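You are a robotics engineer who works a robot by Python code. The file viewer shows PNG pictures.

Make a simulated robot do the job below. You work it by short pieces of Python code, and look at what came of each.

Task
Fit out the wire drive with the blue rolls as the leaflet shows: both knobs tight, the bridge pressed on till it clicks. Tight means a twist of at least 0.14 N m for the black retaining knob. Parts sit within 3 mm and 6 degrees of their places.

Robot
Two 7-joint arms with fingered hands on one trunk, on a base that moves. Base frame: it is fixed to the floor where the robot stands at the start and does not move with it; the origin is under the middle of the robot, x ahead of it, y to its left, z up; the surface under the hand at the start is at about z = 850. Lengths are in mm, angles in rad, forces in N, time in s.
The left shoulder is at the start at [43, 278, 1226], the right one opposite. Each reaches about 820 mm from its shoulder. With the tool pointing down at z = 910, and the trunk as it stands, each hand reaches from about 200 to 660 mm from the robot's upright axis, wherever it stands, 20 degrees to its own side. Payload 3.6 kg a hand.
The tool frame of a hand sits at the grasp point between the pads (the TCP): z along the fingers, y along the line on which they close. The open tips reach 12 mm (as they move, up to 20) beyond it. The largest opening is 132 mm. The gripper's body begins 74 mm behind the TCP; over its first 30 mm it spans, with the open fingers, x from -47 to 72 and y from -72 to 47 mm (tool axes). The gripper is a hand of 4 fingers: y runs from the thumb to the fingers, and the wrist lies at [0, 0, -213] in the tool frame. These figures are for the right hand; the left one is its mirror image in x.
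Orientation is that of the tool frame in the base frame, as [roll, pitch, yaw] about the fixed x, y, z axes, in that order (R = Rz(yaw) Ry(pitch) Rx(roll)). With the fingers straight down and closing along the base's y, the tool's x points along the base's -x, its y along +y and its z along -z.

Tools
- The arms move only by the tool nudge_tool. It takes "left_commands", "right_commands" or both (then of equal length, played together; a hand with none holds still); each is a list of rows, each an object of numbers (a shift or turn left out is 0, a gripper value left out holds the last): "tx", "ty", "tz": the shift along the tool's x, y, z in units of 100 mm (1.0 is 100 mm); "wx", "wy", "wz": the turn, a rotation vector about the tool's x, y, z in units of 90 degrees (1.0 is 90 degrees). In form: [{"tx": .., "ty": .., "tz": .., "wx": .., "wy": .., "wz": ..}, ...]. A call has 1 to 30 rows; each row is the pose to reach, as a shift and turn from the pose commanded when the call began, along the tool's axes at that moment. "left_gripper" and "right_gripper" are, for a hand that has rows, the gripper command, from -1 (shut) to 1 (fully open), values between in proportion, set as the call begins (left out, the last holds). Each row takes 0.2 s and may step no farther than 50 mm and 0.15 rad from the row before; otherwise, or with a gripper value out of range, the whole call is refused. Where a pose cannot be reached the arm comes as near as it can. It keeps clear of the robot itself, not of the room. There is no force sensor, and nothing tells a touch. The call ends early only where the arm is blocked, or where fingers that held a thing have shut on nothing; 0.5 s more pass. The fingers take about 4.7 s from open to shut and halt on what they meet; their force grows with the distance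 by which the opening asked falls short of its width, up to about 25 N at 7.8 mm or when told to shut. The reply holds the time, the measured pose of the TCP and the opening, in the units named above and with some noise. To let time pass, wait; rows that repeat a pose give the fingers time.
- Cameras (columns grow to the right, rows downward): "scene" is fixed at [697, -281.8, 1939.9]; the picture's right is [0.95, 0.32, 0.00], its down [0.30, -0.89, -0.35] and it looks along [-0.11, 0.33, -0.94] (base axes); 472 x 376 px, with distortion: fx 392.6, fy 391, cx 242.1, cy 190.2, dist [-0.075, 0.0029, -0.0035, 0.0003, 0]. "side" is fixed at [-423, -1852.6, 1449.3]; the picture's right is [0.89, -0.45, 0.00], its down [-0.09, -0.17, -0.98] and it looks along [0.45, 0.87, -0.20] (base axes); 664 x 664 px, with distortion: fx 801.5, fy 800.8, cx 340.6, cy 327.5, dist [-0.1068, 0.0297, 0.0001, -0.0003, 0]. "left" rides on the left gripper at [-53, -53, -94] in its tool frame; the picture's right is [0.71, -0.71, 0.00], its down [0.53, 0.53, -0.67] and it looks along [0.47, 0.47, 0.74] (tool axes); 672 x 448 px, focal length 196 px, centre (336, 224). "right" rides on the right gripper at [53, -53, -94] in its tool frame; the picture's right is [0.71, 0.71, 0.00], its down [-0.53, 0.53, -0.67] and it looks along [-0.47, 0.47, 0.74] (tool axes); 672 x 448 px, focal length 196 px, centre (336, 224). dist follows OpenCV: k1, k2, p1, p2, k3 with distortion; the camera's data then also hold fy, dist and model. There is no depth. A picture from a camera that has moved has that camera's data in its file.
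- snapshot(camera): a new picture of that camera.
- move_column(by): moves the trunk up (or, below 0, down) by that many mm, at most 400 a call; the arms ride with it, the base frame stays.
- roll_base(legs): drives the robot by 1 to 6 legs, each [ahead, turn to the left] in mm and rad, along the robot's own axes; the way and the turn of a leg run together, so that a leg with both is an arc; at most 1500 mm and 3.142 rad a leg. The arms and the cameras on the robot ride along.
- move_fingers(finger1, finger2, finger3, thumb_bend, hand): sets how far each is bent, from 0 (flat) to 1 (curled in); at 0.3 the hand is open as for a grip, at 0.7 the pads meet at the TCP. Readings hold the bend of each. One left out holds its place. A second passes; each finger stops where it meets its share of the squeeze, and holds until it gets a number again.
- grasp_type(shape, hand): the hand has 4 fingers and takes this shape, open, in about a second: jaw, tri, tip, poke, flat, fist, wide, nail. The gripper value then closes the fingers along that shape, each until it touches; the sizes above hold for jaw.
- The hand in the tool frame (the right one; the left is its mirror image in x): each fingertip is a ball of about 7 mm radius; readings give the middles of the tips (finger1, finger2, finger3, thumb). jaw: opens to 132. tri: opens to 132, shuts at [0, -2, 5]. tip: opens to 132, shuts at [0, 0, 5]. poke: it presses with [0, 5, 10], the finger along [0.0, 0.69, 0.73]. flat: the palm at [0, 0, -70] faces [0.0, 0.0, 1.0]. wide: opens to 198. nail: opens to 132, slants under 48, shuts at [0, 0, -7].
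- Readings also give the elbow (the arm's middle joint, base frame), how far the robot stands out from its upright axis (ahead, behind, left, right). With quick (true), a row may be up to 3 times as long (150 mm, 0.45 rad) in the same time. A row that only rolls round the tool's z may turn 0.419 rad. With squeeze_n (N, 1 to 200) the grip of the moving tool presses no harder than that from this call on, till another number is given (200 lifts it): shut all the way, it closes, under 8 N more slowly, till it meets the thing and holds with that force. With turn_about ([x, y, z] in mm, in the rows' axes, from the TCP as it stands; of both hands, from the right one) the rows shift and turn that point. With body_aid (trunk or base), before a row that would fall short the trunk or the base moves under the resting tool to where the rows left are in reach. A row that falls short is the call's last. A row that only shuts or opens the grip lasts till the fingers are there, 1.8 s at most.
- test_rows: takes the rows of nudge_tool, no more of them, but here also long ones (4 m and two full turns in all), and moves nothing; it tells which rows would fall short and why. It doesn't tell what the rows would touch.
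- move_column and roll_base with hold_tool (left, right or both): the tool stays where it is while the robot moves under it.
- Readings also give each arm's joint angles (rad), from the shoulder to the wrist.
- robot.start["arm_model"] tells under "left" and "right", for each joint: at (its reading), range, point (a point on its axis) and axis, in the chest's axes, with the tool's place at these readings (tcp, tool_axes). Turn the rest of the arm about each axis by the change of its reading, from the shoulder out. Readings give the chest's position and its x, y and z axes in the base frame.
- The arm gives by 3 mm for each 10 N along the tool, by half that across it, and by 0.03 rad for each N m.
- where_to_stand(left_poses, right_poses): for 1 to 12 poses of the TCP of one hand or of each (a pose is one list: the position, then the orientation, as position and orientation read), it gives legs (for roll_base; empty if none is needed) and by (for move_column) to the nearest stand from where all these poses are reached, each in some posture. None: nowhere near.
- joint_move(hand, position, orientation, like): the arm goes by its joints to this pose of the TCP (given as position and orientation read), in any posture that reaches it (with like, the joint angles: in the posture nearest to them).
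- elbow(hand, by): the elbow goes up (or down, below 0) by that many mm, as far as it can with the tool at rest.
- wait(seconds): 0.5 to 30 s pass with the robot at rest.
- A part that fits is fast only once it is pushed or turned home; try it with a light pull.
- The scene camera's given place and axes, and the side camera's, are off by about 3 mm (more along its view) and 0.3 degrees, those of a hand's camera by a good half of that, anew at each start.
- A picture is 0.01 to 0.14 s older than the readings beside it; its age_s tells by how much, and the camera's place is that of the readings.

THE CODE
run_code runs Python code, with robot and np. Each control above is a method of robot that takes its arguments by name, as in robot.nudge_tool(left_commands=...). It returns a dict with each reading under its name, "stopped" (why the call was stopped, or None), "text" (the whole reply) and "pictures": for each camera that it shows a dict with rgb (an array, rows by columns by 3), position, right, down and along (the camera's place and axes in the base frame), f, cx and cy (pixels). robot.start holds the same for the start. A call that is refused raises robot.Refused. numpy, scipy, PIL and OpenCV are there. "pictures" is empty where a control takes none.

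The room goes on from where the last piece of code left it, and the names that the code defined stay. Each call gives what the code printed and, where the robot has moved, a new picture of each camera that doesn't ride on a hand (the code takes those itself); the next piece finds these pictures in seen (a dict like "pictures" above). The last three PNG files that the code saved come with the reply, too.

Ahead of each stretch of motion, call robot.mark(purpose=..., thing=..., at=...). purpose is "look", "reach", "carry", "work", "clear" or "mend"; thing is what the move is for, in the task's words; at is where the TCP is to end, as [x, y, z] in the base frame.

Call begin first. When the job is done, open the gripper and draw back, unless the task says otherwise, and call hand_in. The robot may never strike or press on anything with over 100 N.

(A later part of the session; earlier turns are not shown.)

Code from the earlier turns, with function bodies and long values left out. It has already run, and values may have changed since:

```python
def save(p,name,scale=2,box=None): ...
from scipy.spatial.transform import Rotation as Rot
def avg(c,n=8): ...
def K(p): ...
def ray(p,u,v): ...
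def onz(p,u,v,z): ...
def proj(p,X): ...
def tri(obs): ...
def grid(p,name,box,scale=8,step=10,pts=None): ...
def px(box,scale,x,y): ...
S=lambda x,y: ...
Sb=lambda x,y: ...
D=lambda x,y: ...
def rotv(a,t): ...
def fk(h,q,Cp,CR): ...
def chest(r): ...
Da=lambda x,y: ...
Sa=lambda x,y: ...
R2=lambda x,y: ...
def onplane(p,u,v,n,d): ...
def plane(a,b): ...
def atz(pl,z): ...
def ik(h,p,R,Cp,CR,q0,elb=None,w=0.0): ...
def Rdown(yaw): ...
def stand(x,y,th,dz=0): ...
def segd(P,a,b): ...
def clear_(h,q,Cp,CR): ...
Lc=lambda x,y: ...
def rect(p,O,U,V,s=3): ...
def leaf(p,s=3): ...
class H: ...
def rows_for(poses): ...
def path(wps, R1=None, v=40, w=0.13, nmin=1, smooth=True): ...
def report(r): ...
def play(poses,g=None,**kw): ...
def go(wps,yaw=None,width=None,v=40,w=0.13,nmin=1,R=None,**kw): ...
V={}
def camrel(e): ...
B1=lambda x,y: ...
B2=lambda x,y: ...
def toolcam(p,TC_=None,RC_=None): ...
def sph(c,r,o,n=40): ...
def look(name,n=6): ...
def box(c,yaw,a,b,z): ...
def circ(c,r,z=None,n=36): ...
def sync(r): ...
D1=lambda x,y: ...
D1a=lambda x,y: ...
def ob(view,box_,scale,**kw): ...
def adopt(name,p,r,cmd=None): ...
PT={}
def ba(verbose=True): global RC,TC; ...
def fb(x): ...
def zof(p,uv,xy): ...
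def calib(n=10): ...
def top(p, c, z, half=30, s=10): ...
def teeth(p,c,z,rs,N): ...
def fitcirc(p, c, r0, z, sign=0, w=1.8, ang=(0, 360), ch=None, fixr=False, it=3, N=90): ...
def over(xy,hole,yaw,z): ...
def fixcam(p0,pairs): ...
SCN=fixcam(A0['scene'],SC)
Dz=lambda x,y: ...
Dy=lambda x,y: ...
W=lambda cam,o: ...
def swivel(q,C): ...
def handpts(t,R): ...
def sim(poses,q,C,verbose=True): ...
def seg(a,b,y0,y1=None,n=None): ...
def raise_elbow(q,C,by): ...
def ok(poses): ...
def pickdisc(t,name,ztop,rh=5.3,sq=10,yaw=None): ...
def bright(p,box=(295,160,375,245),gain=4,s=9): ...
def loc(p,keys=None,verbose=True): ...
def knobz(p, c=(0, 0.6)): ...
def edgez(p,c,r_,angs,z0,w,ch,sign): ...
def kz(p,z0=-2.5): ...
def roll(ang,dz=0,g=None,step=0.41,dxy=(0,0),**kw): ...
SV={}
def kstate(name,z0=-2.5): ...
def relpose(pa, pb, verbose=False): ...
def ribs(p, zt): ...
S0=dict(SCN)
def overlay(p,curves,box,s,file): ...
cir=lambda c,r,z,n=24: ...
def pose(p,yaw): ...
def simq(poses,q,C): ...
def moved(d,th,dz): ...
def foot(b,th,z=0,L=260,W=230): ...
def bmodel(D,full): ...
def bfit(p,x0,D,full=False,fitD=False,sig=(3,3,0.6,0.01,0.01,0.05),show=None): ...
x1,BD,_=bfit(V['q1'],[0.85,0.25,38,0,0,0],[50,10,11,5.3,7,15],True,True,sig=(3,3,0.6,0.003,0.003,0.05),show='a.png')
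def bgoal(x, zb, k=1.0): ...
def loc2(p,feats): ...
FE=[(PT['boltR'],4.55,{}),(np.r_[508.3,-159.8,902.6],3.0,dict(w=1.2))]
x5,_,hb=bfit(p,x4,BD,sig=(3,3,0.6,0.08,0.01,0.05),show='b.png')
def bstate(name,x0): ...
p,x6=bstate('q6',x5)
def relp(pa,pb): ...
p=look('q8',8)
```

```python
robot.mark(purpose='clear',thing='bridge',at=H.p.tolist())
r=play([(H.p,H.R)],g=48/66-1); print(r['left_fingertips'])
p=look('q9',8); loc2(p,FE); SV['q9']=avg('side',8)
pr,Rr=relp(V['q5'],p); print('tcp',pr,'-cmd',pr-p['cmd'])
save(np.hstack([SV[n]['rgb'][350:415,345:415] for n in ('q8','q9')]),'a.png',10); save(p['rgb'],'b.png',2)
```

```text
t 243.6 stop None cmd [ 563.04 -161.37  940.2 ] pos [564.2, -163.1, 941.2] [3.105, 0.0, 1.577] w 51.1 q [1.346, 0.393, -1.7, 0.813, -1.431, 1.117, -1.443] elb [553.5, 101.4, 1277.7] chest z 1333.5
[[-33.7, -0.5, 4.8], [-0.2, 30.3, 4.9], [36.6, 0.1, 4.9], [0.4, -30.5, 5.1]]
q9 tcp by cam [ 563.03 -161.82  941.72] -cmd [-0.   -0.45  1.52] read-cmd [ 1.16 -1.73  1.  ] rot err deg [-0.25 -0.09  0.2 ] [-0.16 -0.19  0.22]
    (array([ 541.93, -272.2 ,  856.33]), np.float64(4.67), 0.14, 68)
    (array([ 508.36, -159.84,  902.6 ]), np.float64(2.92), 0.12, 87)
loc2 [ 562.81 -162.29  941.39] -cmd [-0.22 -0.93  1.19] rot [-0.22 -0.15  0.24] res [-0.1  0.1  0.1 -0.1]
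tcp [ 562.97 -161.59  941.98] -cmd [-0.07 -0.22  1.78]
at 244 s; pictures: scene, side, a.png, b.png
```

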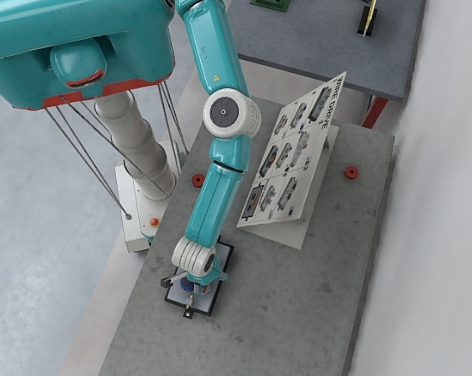

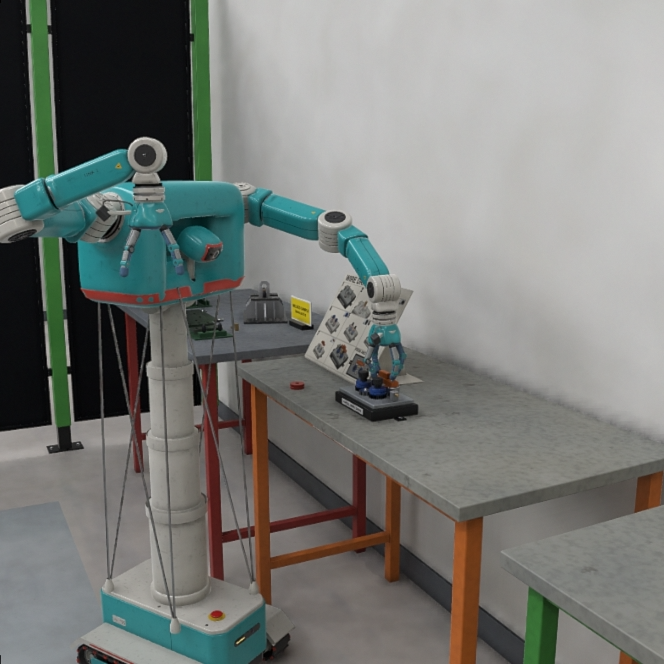

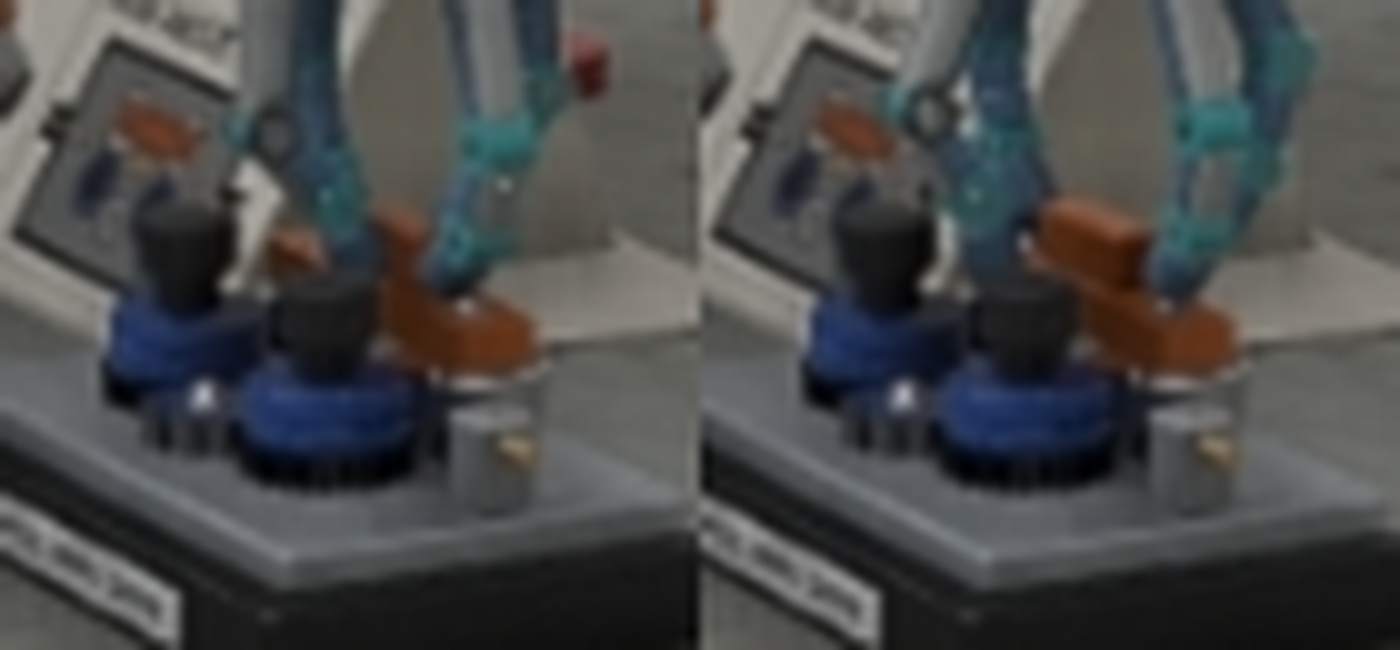

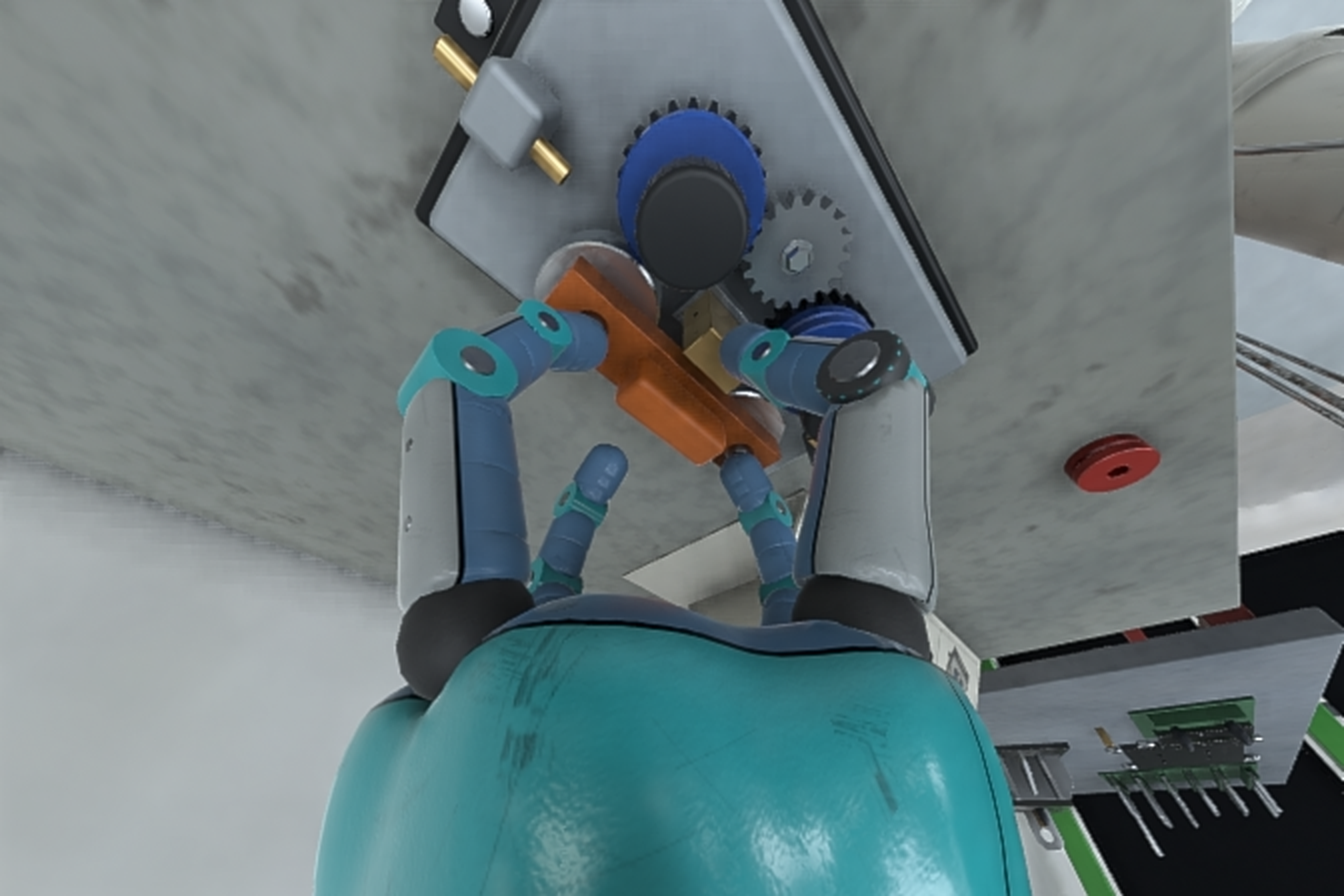

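```python
t=np.array([470,-50,1040.])
P=path([H.p+[0,0,55],t],Rdown(np.radians(90)),v=30)
print(ok(P)); sim(P,H.r['left_joint angles'],chest(H.r),False)
robot.mark(purpose='clear',thing='wire drive',at=t.tolist())
r=play(P,g=95/66-1)
p=look('z1',8); loc(p); save(p['rgb'],'a.png',2)
SV['z1']=avg('side',8); save(SV['z1']['rgb'][350:425,330:425],'b.png',10)
S2=dict(SCN); S2['rgb']=avg('scene',8)['rgb']
save(np.hstack([S0['rgb'][60:330,150:410],S2['rgb'][60:330,150:410]]),'c.png',3)
for c0 in [(435.5,98.2),(866,273)]: print(fitcirc(S0,c0,5.3,863,1,w=4)[0],fitcirc(S2,c0,5.3,863,1,w=4)[0])
```

```text
True
  min arm 172 hand 125 err 0.0 end [ 1.55  0.77 -1.73  1.79 -1.55  1.12 -0.82] [ 625.  160. 1378.] 22 arm 230
t 245.8 stop None cmd [ 470.  -50. 1040.] pos [469.6, -50.2, 1039.8] [-3.14, -0.002, 1.572] w 93.6 q [1.574, 0.778, -1.745, 1.801, -1.527, 1.112, -0.822] elb [624.1, 161.0, 1380.0] chest z 1329.8
z1 tcp by cam [ 469.11  -48.94 1040.47] -cmd [-0.89  1.06  0.47] read-cmd [-0.4 -0.2 -0.2] rot err deg [0.06 0.21 0.17] [0.11 0.09 0.07]
loc ['BR'] [ 469.73  -49.77 1040.23] -cmd [-0.27  0.23  0.23] res [-0.  0.]
[435.74  98.86 863.  ] [436.23  99.27 863.  ]
[863.18 268.87 863.  ] [863.59 268.84 863.  ]
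at 246 s; pictures: scene, side, a.png, b.png, c.png
```

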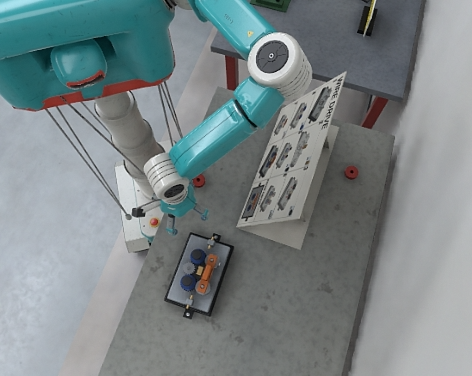

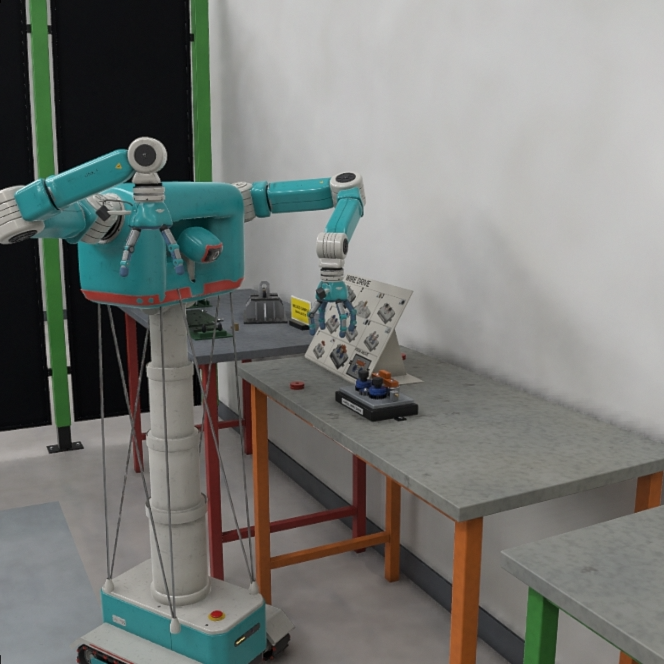

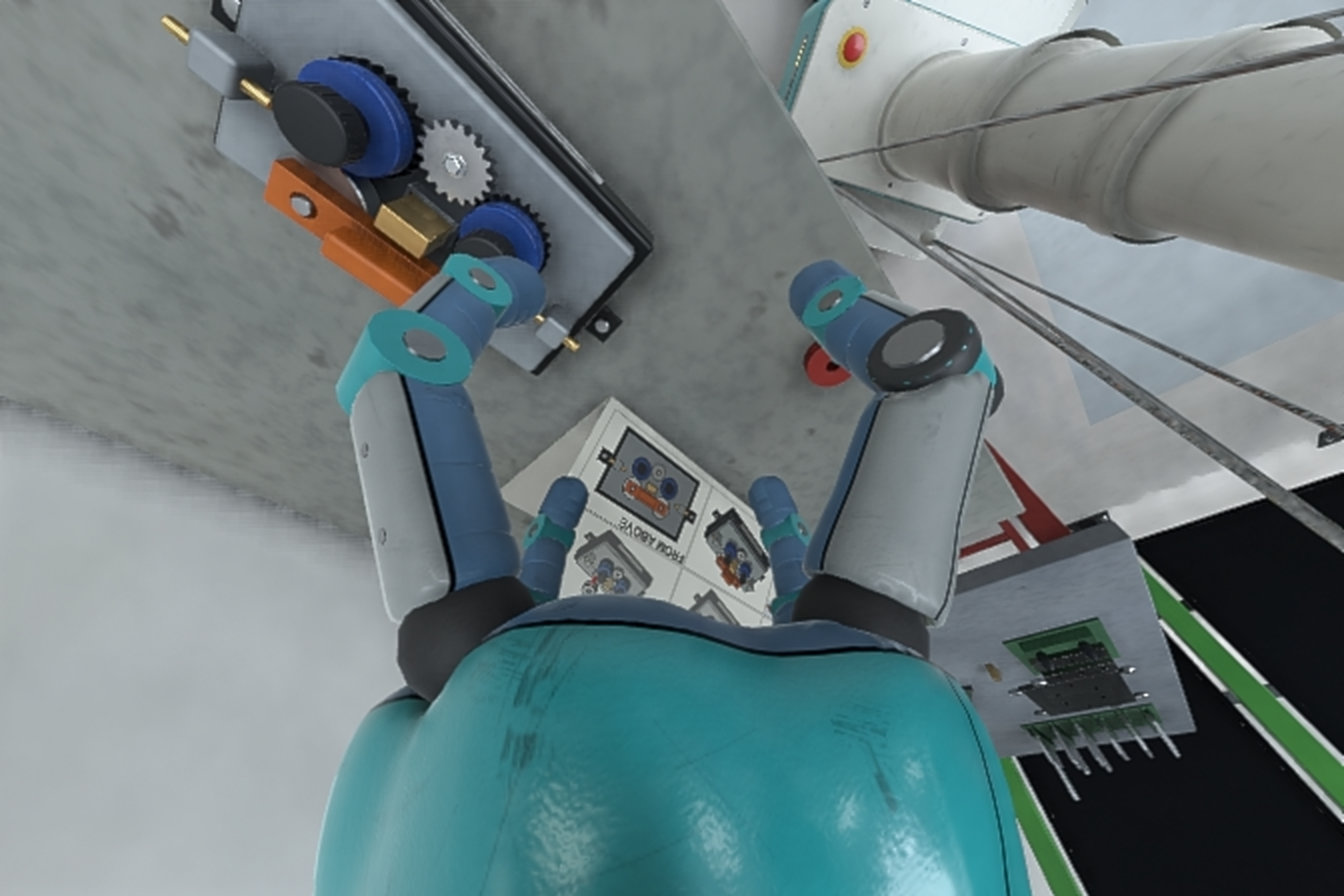

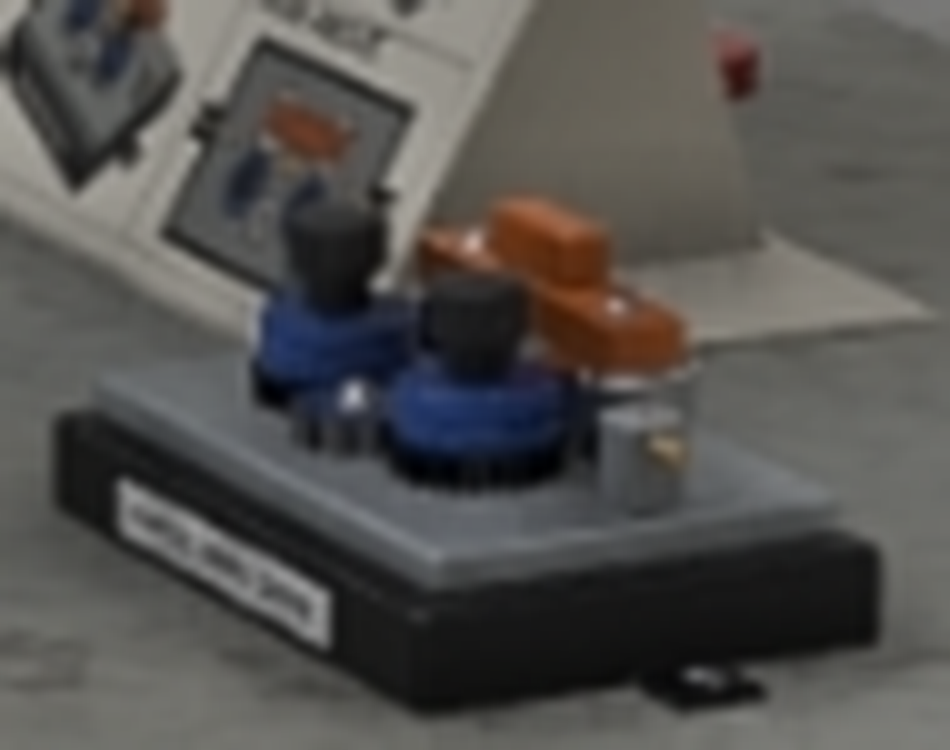

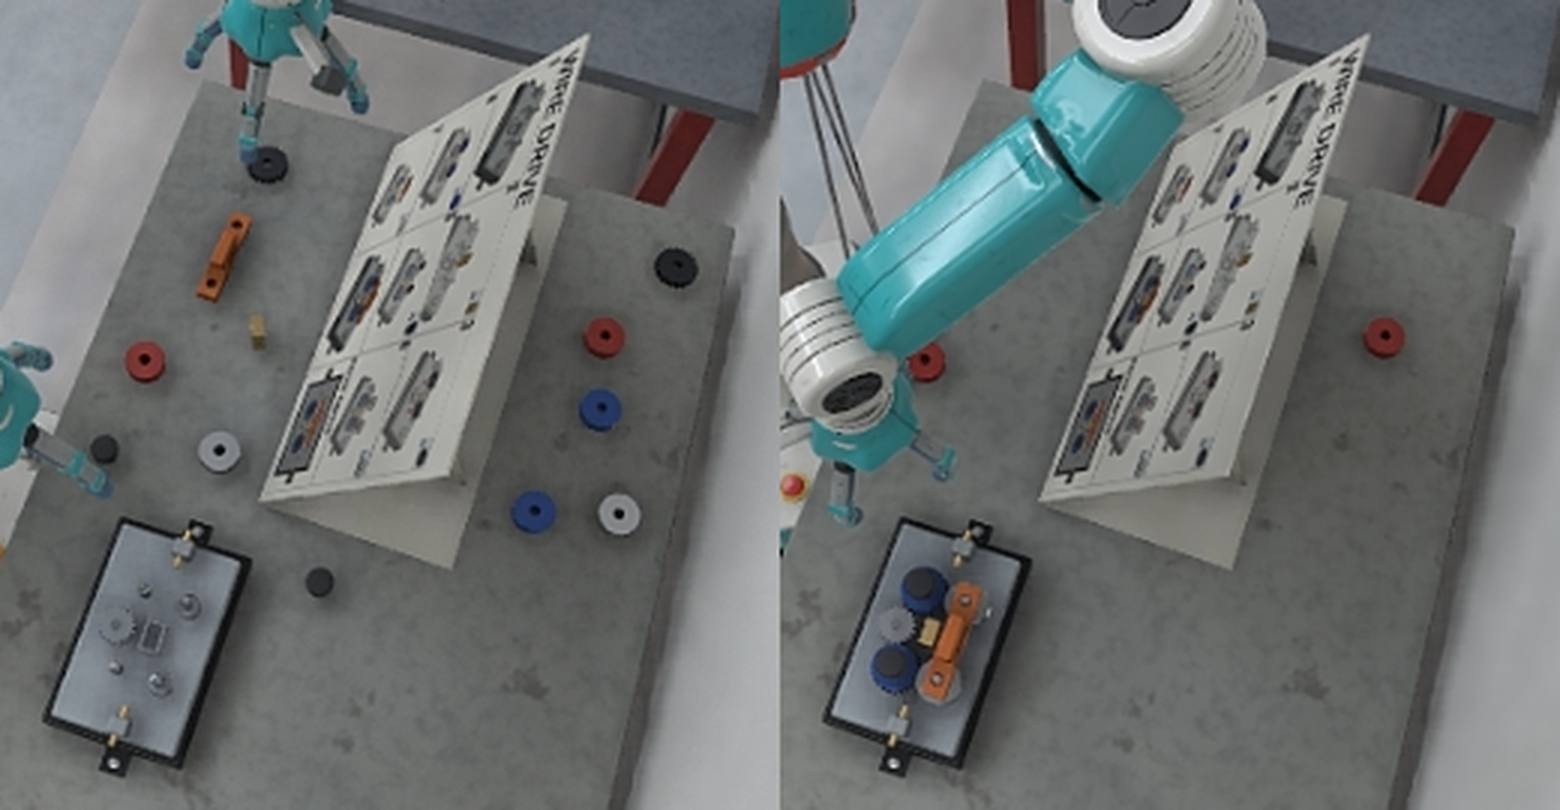

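```python
p=V['q4']; u,v=250+585/6-.5,105+260/6-.5
d=(u-p['cx'])/p['f']*p['right']+(v-p['cy'])/p['f']*p['down']+p['along']; print('guide bore',p['position']+d*(-171-p['position'][1])/d[1])
for uv in [(627,293),(553,362),(753,425)]:
    u,v=250+uv[0]/6-.5,105+uv[1]/6-.5; d=(u-p['cx'])/p['f']*p['right']+(v-p['cy'])/p['f']*p['down']+p['along']; print('guide top corner',p['position']+d*(924-p['position'][2])/d[2])
save(np.clip(V['q4']['rgb'][125:215,365:455]*2.2,0,255).astype(np.uint8),'a.png',8)
save(np.clip(V['z1']['rgb'][10:160,110:290]*1.8,0,255).astype(np.uint8),'b.png',6)
```

```text
guide bore [ 542.49 -171.    906.99]
guide top corner [ 536.85 -170.51  924.  ]
guide top corner [ 548.23 -170.22  924.  ]
guide top corner [ 536.78 -148.19  924.  ]
at 246 s; pictures: a.png, b.png
```

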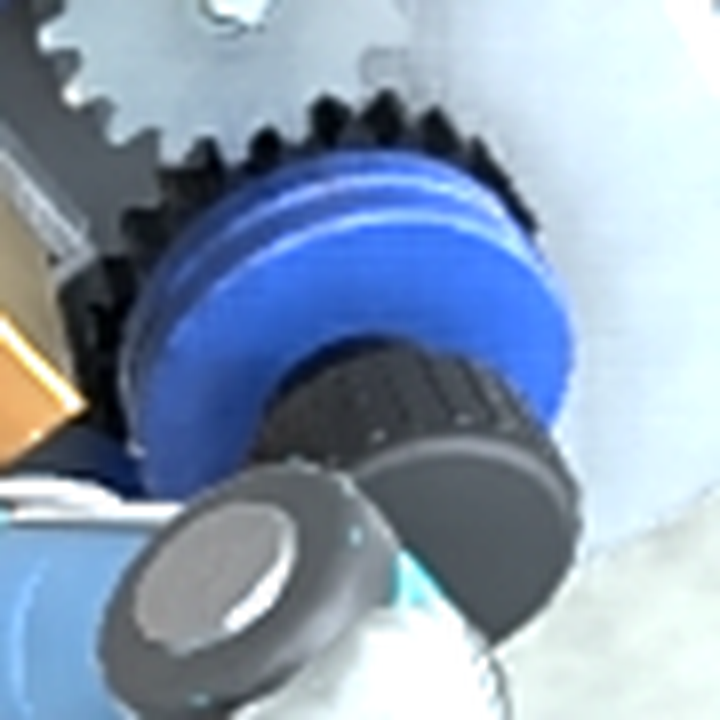

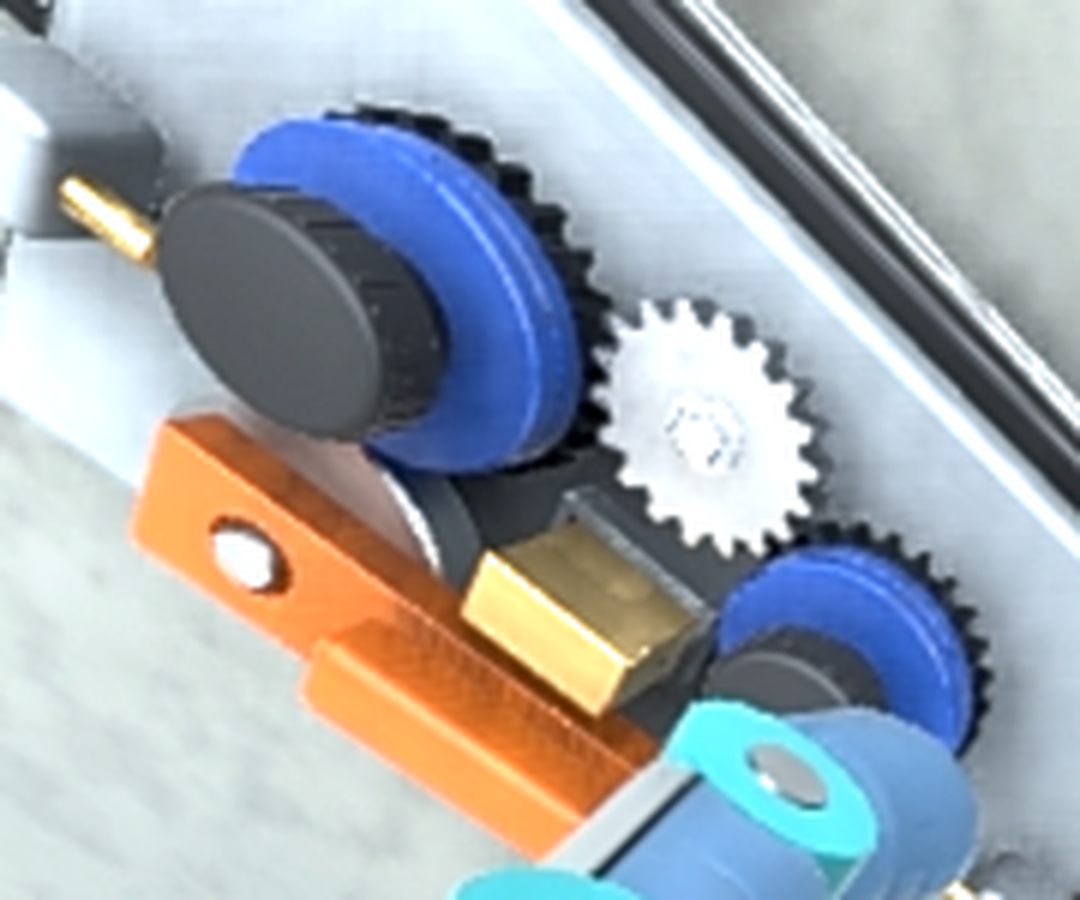

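Request:
hand_in()

```text
Handed in.
```

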